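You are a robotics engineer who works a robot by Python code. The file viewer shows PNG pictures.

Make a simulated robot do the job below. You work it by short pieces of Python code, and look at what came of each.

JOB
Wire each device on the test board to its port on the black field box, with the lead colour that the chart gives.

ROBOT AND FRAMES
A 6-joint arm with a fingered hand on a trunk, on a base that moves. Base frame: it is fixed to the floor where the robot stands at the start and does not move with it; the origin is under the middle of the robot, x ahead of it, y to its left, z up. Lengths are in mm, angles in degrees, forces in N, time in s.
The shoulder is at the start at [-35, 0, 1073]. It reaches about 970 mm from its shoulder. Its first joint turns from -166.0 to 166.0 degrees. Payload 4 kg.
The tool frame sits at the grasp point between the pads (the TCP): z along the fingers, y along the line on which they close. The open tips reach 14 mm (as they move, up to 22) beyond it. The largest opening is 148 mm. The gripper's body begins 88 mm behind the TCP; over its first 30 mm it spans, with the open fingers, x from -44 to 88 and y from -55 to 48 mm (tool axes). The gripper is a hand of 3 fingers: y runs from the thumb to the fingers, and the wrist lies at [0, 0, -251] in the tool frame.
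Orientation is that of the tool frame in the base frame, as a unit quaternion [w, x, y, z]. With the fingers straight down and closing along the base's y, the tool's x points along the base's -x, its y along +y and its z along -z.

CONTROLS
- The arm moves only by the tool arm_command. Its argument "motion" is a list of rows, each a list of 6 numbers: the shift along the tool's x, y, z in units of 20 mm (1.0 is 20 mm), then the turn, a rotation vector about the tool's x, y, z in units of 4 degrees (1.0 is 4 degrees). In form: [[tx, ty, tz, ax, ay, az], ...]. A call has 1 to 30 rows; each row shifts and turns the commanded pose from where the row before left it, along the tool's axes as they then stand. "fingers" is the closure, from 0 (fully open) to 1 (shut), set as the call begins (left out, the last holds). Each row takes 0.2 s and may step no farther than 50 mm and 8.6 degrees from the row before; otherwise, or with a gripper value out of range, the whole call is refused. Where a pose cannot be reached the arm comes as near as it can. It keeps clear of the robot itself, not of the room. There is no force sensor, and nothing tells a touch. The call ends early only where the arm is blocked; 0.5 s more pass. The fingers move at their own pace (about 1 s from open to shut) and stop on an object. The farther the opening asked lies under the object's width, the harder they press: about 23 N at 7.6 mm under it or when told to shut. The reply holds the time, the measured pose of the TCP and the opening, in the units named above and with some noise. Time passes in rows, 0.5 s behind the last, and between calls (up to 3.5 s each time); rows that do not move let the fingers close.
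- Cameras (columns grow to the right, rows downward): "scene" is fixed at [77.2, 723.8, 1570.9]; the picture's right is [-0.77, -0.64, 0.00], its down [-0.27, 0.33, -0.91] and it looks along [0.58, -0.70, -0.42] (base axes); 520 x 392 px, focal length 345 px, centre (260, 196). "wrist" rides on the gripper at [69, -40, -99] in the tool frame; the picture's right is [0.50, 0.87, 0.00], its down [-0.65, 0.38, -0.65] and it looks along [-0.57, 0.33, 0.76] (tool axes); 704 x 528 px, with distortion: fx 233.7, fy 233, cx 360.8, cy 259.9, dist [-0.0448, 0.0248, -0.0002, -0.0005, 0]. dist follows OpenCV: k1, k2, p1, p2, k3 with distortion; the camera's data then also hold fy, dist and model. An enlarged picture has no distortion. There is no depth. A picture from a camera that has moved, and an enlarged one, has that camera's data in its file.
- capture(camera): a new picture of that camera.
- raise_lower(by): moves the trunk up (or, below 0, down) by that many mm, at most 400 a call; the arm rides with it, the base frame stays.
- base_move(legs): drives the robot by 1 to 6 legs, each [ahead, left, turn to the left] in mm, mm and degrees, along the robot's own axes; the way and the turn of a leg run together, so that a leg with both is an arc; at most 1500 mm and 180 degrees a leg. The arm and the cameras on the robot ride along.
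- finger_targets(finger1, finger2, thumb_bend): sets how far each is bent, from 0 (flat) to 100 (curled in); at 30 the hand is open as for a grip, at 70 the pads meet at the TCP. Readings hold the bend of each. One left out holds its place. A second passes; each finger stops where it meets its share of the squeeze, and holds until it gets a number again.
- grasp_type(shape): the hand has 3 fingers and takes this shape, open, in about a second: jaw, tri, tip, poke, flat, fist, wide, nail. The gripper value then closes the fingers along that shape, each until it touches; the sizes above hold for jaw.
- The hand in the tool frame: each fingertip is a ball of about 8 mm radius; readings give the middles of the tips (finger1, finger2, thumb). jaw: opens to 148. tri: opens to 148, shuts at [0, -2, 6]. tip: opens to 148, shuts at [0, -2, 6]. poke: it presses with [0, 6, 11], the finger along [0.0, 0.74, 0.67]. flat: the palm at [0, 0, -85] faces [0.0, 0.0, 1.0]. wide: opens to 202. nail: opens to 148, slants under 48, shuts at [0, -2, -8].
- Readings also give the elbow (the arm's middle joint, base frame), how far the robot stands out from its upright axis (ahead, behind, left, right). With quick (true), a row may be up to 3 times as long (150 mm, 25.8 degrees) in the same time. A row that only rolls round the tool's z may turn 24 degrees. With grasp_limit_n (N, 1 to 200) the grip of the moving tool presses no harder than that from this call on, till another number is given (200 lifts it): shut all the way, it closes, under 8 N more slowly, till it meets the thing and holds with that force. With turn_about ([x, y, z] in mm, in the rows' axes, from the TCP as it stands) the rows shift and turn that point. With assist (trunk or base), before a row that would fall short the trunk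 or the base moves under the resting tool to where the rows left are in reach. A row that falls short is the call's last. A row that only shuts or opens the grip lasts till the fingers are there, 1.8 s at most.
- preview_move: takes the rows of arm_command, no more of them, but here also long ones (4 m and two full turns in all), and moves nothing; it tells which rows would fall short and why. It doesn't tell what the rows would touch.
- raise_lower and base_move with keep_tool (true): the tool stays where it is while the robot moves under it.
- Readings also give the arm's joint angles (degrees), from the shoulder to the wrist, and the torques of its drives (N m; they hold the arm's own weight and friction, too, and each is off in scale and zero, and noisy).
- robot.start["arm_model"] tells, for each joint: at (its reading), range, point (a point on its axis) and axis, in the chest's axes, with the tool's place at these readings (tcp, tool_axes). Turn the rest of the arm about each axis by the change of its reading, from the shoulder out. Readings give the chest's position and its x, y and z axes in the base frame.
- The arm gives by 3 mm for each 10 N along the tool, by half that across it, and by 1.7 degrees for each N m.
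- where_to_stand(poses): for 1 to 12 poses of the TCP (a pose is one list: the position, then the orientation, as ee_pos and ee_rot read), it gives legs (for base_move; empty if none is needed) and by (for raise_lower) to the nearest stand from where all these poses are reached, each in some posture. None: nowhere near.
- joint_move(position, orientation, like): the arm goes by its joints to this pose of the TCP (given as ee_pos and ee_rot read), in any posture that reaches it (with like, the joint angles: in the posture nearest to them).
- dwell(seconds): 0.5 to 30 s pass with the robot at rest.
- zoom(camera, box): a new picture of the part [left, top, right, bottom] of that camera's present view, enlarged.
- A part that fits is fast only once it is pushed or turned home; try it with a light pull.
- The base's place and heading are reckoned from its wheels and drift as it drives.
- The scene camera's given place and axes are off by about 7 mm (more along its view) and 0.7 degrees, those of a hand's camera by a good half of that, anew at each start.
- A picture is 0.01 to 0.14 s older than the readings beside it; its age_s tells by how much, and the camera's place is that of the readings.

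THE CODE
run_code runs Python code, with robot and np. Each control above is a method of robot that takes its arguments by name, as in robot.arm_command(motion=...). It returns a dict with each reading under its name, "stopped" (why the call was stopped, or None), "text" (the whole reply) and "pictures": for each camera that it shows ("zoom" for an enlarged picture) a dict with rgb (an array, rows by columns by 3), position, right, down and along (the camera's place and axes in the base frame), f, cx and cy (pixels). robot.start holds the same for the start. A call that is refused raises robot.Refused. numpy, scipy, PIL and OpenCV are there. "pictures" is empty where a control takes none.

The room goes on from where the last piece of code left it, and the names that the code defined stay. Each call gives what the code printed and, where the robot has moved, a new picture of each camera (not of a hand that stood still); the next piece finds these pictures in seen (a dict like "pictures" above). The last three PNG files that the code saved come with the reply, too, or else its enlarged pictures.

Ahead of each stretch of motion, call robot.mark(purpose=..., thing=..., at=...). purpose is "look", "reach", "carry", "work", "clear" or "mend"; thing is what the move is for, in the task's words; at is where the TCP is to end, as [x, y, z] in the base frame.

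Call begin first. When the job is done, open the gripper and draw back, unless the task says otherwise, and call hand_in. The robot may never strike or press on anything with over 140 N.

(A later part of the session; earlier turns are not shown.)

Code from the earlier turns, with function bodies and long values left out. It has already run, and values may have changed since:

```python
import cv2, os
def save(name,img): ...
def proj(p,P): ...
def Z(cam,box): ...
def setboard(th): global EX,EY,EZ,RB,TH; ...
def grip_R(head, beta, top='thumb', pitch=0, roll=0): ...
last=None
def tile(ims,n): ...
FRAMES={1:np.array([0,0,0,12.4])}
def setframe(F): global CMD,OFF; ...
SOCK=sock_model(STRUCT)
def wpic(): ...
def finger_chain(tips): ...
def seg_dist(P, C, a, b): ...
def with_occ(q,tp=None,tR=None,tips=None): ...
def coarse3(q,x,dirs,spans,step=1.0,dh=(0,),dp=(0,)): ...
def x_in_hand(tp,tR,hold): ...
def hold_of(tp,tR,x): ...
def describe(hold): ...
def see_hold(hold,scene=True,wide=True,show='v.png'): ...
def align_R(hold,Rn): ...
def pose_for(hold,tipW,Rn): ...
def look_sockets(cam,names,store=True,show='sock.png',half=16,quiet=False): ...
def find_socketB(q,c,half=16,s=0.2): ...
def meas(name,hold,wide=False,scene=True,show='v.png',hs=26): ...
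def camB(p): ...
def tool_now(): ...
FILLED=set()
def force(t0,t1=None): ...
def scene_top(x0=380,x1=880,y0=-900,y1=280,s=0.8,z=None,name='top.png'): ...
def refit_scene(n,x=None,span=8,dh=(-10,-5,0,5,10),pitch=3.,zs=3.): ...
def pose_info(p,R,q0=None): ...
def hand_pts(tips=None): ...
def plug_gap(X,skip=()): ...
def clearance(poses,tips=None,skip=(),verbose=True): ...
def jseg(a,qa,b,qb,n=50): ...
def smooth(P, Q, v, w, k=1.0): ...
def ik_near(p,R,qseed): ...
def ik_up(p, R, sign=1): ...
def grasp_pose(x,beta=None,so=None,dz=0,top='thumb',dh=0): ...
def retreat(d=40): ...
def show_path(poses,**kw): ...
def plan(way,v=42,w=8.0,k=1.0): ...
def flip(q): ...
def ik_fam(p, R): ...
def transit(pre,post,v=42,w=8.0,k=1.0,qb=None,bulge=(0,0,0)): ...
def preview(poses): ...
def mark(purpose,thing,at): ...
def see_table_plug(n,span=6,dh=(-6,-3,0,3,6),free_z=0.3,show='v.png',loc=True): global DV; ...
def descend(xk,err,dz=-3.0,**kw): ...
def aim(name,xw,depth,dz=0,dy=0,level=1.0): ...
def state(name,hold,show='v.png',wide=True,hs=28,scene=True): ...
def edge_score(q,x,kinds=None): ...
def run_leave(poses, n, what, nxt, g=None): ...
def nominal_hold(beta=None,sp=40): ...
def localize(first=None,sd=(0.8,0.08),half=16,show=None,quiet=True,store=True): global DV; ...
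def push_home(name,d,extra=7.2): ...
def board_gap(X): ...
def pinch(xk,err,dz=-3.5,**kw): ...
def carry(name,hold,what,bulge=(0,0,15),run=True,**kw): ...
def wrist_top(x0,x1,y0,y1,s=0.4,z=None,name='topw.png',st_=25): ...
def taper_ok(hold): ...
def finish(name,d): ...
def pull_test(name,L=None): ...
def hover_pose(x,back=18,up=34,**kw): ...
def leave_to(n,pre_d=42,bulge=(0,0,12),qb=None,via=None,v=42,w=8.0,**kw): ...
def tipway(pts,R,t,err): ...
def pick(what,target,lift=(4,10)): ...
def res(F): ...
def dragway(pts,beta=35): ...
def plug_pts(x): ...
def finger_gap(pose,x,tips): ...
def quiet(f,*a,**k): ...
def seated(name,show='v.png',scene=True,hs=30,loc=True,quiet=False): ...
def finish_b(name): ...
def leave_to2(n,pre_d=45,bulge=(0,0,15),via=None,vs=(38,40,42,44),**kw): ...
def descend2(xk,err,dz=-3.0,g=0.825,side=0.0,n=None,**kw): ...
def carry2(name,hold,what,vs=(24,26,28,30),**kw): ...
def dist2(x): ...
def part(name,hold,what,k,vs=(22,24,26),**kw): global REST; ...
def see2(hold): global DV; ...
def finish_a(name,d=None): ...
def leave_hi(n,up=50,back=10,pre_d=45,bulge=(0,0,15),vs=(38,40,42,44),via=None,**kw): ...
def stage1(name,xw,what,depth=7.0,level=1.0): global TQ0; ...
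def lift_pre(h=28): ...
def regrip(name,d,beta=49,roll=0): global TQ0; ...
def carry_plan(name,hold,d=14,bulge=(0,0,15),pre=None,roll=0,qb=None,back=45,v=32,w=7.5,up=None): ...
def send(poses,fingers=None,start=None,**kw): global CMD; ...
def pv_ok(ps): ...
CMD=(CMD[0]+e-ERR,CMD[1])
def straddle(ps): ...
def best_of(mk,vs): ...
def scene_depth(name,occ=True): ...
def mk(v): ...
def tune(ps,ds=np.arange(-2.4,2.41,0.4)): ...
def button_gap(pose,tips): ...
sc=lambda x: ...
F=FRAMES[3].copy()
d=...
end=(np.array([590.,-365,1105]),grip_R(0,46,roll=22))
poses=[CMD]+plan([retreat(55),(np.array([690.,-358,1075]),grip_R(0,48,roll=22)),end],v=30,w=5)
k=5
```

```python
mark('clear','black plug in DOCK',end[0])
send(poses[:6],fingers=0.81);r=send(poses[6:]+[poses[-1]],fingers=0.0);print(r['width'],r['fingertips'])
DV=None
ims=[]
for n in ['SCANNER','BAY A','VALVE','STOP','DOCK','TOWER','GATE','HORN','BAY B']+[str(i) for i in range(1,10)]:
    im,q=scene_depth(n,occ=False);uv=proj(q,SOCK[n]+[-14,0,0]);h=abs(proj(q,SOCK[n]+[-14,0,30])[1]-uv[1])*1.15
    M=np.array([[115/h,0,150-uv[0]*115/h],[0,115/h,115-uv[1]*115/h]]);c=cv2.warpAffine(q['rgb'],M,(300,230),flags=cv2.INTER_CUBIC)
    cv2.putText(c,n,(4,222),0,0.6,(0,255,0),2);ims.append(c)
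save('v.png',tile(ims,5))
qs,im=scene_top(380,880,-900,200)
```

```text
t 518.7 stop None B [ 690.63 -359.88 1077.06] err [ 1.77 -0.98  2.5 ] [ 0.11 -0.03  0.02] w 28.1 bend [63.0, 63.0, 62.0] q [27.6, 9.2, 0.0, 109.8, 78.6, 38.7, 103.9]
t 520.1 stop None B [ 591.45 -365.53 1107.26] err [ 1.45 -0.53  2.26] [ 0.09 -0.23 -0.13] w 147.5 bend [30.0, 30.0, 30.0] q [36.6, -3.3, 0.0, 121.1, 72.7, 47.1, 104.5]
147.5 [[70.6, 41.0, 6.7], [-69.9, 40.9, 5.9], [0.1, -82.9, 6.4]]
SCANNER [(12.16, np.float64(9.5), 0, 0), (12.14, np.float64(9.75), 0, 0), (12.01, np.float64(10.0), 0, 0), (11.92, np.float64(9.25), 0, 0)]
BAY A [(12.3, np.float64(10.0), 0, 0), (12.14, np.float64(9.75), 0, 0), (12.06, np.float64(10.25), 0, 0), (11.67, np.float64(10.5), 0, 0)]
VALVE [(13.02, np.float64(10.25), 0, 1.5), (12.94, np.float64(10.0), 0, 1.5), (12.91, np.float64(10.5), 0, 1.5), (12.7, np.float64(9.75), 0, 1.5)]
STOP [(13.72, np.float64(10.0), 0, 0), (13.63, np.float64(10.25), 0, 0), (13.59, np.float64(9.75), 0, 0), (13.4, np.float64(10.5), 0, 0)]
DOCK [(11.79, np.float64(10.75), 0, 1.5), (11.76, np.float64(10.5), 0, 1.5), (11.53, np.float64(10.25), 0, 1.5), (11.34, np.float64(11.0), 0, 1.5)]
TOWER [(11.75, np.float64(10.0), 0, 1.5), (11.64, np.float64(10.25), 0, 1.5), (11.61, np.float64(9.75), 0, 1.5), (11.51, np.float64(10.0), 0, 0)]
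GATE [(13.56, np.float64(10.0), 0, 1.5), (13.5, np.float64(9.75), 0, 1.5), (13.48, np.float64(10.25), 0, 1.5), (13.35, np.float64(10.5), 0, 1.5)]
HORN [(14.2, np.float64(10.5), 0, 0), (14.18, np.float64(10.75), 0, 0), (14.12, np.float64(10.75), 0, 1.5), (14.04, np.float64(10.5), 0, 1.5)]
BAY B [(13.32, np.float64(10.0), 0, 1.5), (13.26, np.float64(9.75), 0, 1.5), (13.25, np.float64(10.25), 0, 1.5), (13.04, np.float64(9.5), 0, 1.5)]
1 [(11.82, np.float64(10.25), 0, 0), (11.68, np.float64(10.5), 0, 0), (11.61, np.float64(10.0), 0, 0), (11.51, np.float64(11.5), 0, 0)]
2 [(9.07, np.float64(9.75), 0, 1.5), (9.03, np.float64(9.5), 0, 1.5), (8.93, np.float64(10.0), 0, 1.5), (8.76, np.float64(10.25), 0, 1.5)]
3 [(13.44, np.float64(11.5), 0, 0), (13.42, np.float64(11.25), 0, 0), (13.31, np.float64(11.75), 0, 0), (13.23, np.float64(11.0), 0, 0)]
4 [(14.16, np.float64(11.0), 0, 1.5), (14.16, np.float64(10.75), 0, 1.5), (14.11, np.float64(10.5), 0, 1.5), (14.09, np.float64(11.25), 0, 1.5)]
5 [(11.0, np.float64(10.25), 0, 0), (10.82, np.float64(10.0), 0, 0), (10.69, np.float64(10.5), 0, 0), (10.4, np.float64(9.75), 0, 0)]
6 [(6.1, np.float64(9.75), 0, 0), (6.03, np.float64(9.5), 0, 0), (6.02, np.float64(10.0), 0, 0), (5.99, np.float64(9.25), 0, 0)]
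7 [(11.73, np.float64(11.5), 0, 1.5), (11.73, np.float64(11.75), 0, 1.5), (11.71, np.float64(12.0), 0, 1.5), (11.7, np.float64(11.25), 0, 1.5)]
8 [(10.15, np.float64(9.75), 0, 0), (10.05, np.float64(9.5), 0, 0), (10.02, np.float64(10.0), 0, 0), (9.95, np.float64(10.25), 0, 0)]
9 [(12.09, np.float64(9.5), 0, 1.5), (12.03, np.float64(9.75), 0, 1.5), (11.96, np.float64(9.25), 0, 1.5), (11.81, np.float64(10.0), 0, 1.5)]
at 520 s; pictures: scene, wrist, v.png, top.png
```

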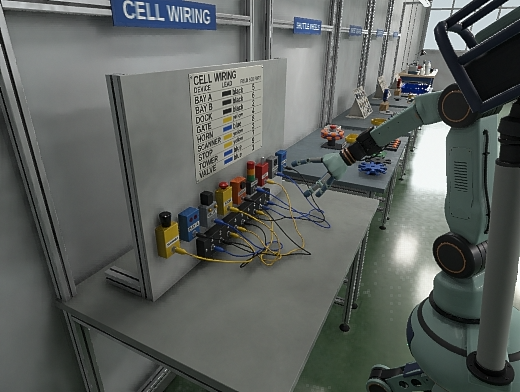

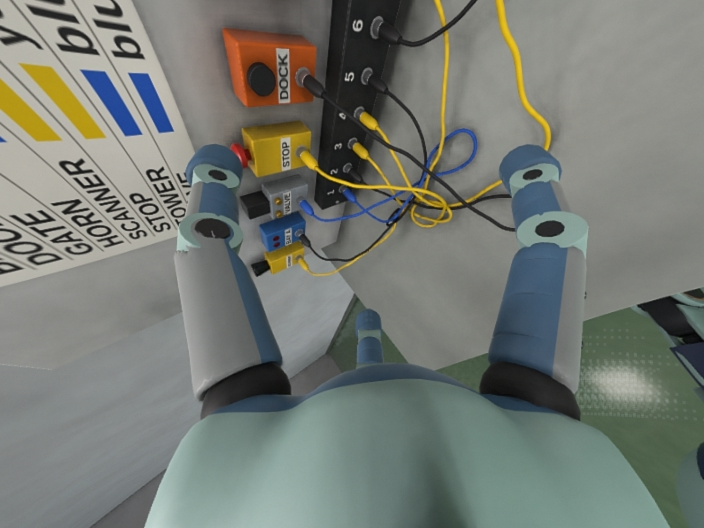

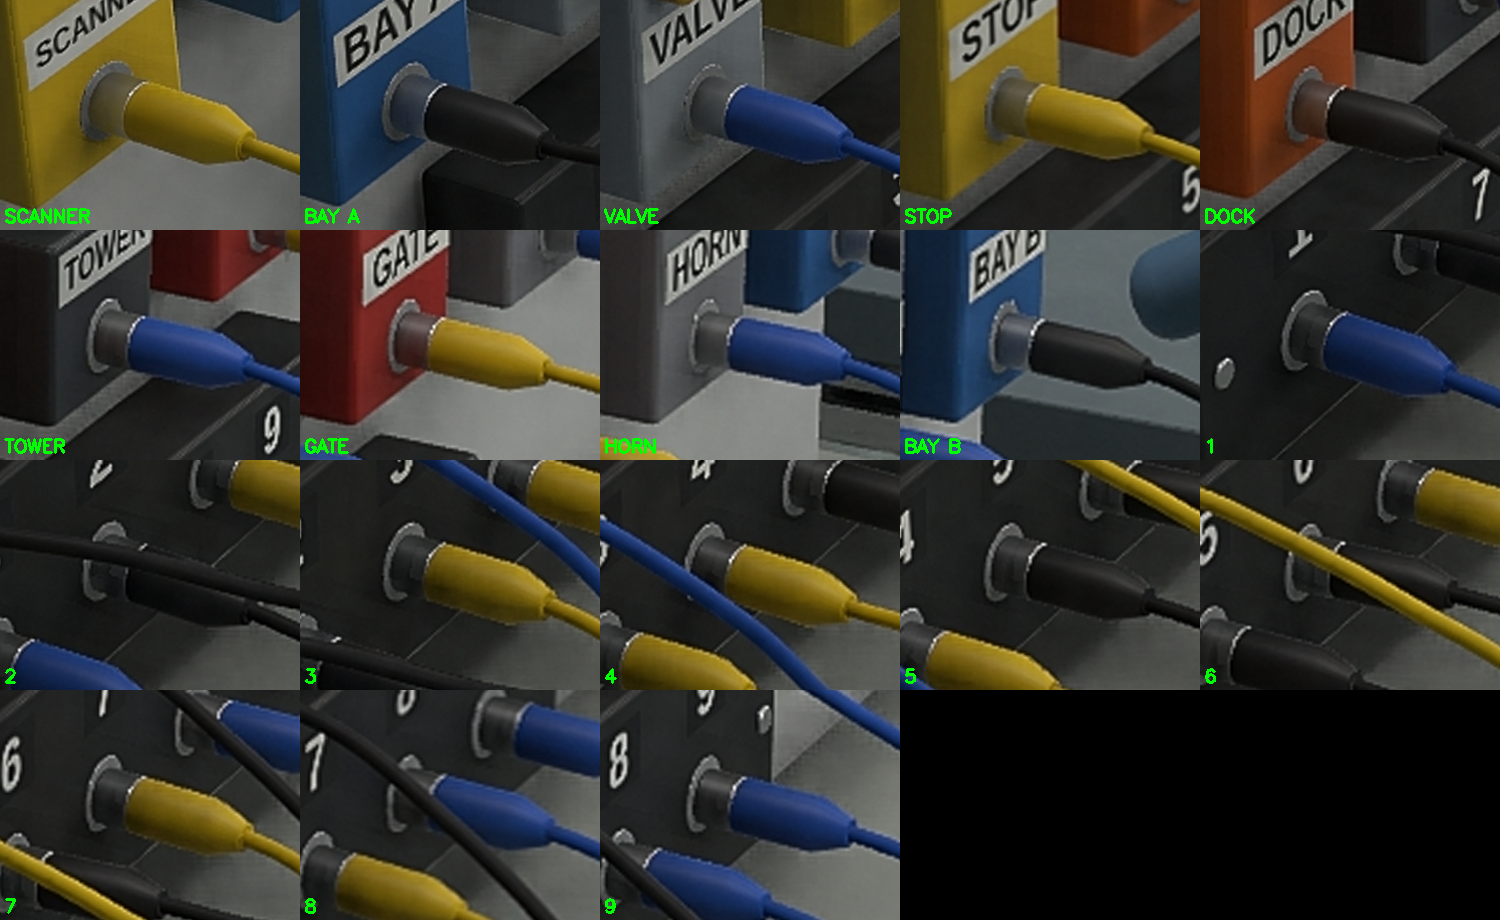

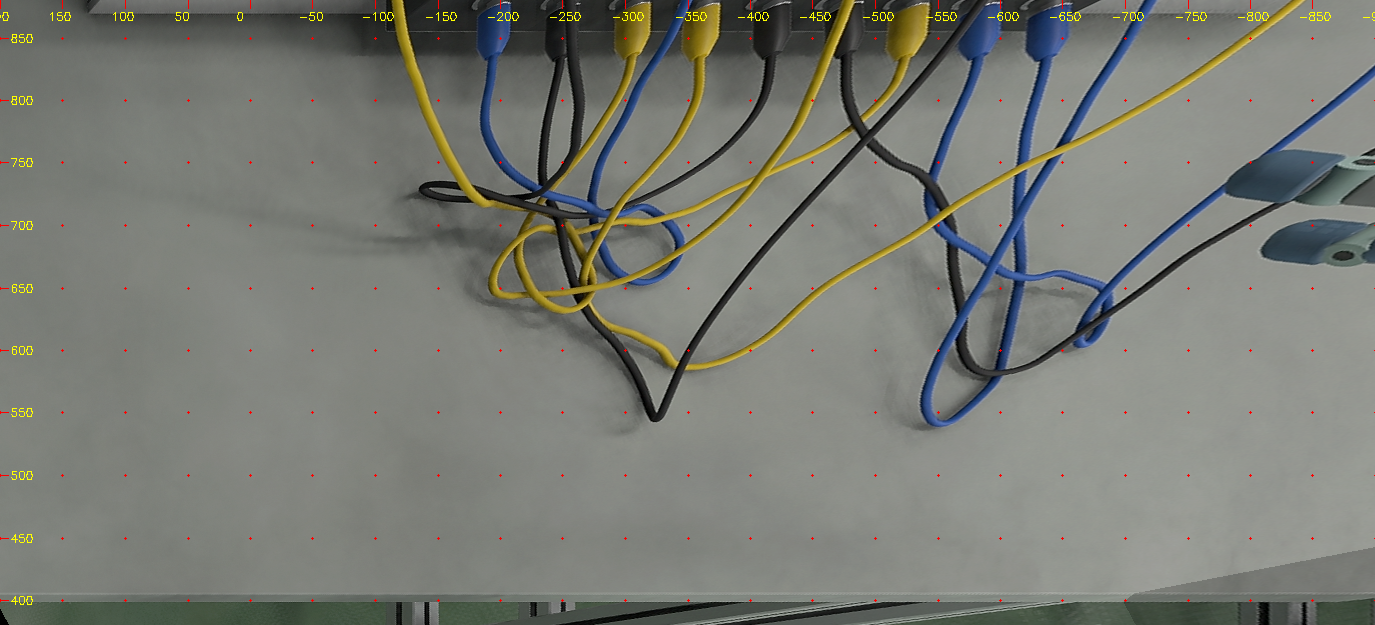

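```python
p=Z('wrist',[340,110,500,250]);save('v0.png',cv2.resize(p['rgb'],None,fx=1.7,fy=1.7,interpolation=cv2.INTER_CUBIC))
p=Z('scene',[222,215,309,280]);save('v1.png',cv2.resize(p['rgb'],None,fx=2.4,fy=2.4,interpolation=cv2.INTER_CUBIC))
p=Z('scene',[150,58,310,185]);save('v.png',cv2.resize(p['rgb'],None,fx=2,fy=2,interpolation=cv2.INTER_CUBIC))
```

```text
at 520 s; pictures: v0.png, v1.png, v.png
```

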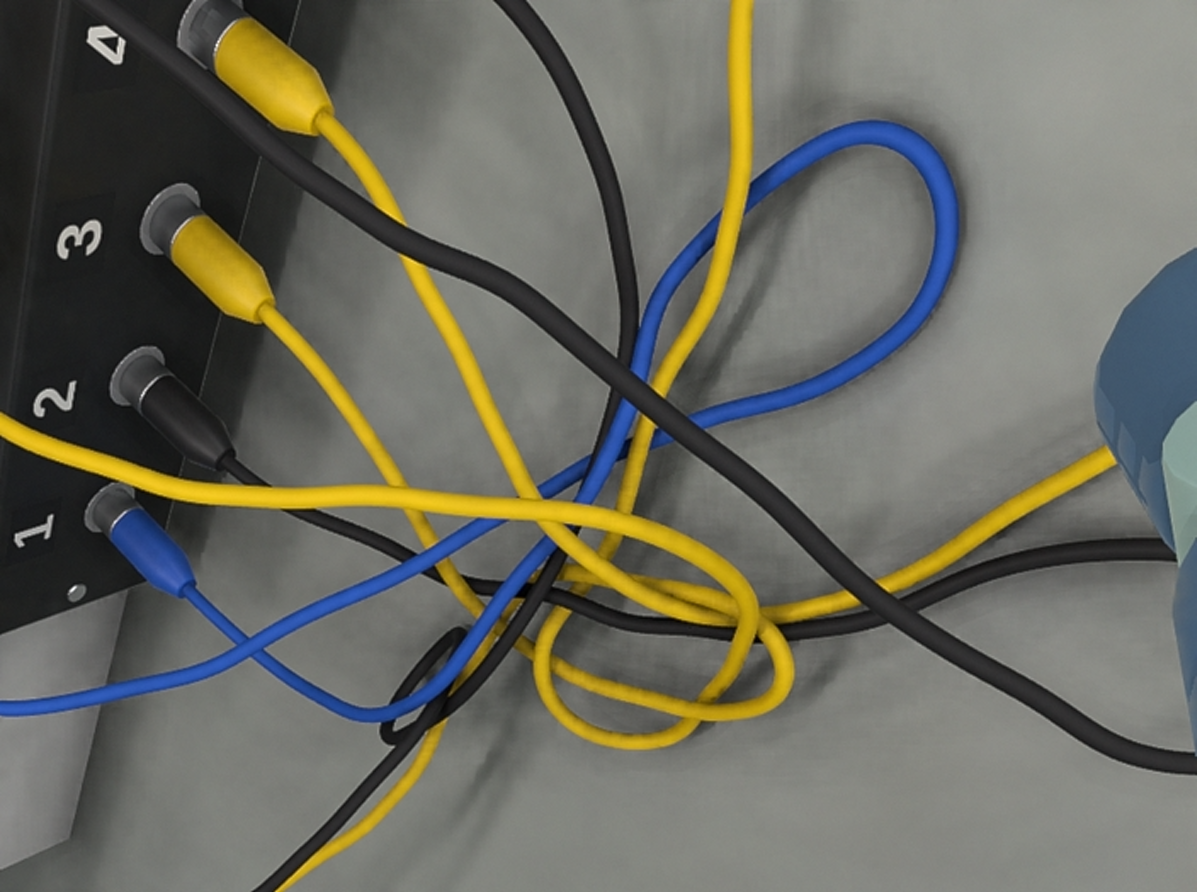

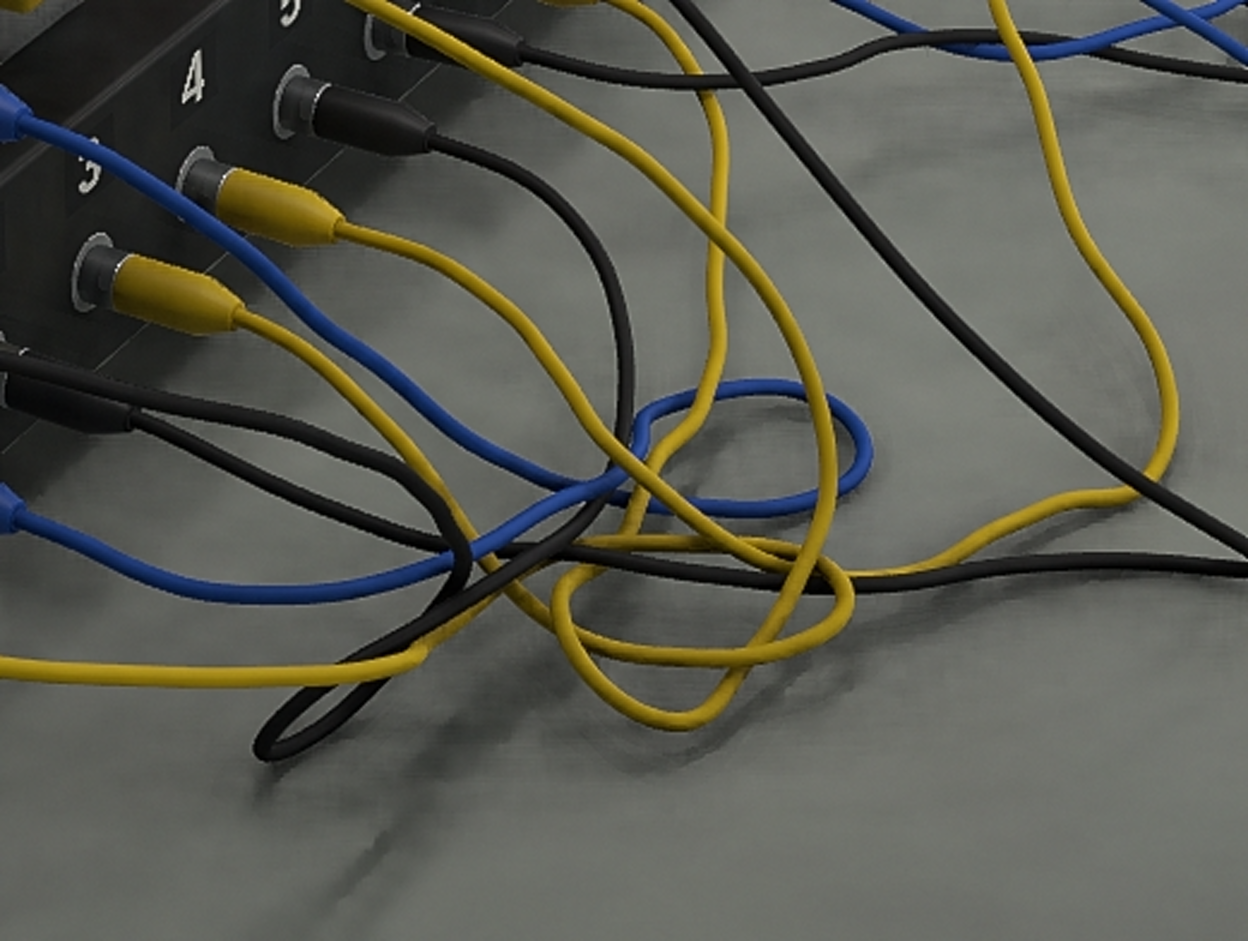

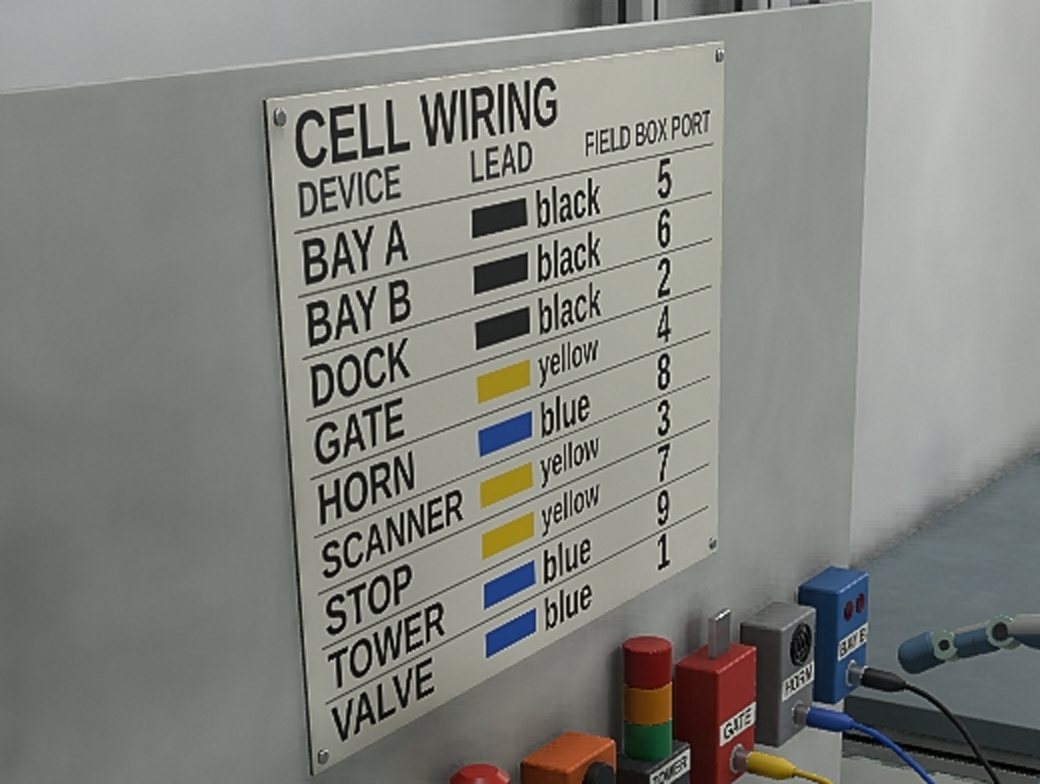

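Request:
hand_in()

```text
Handed in.
```

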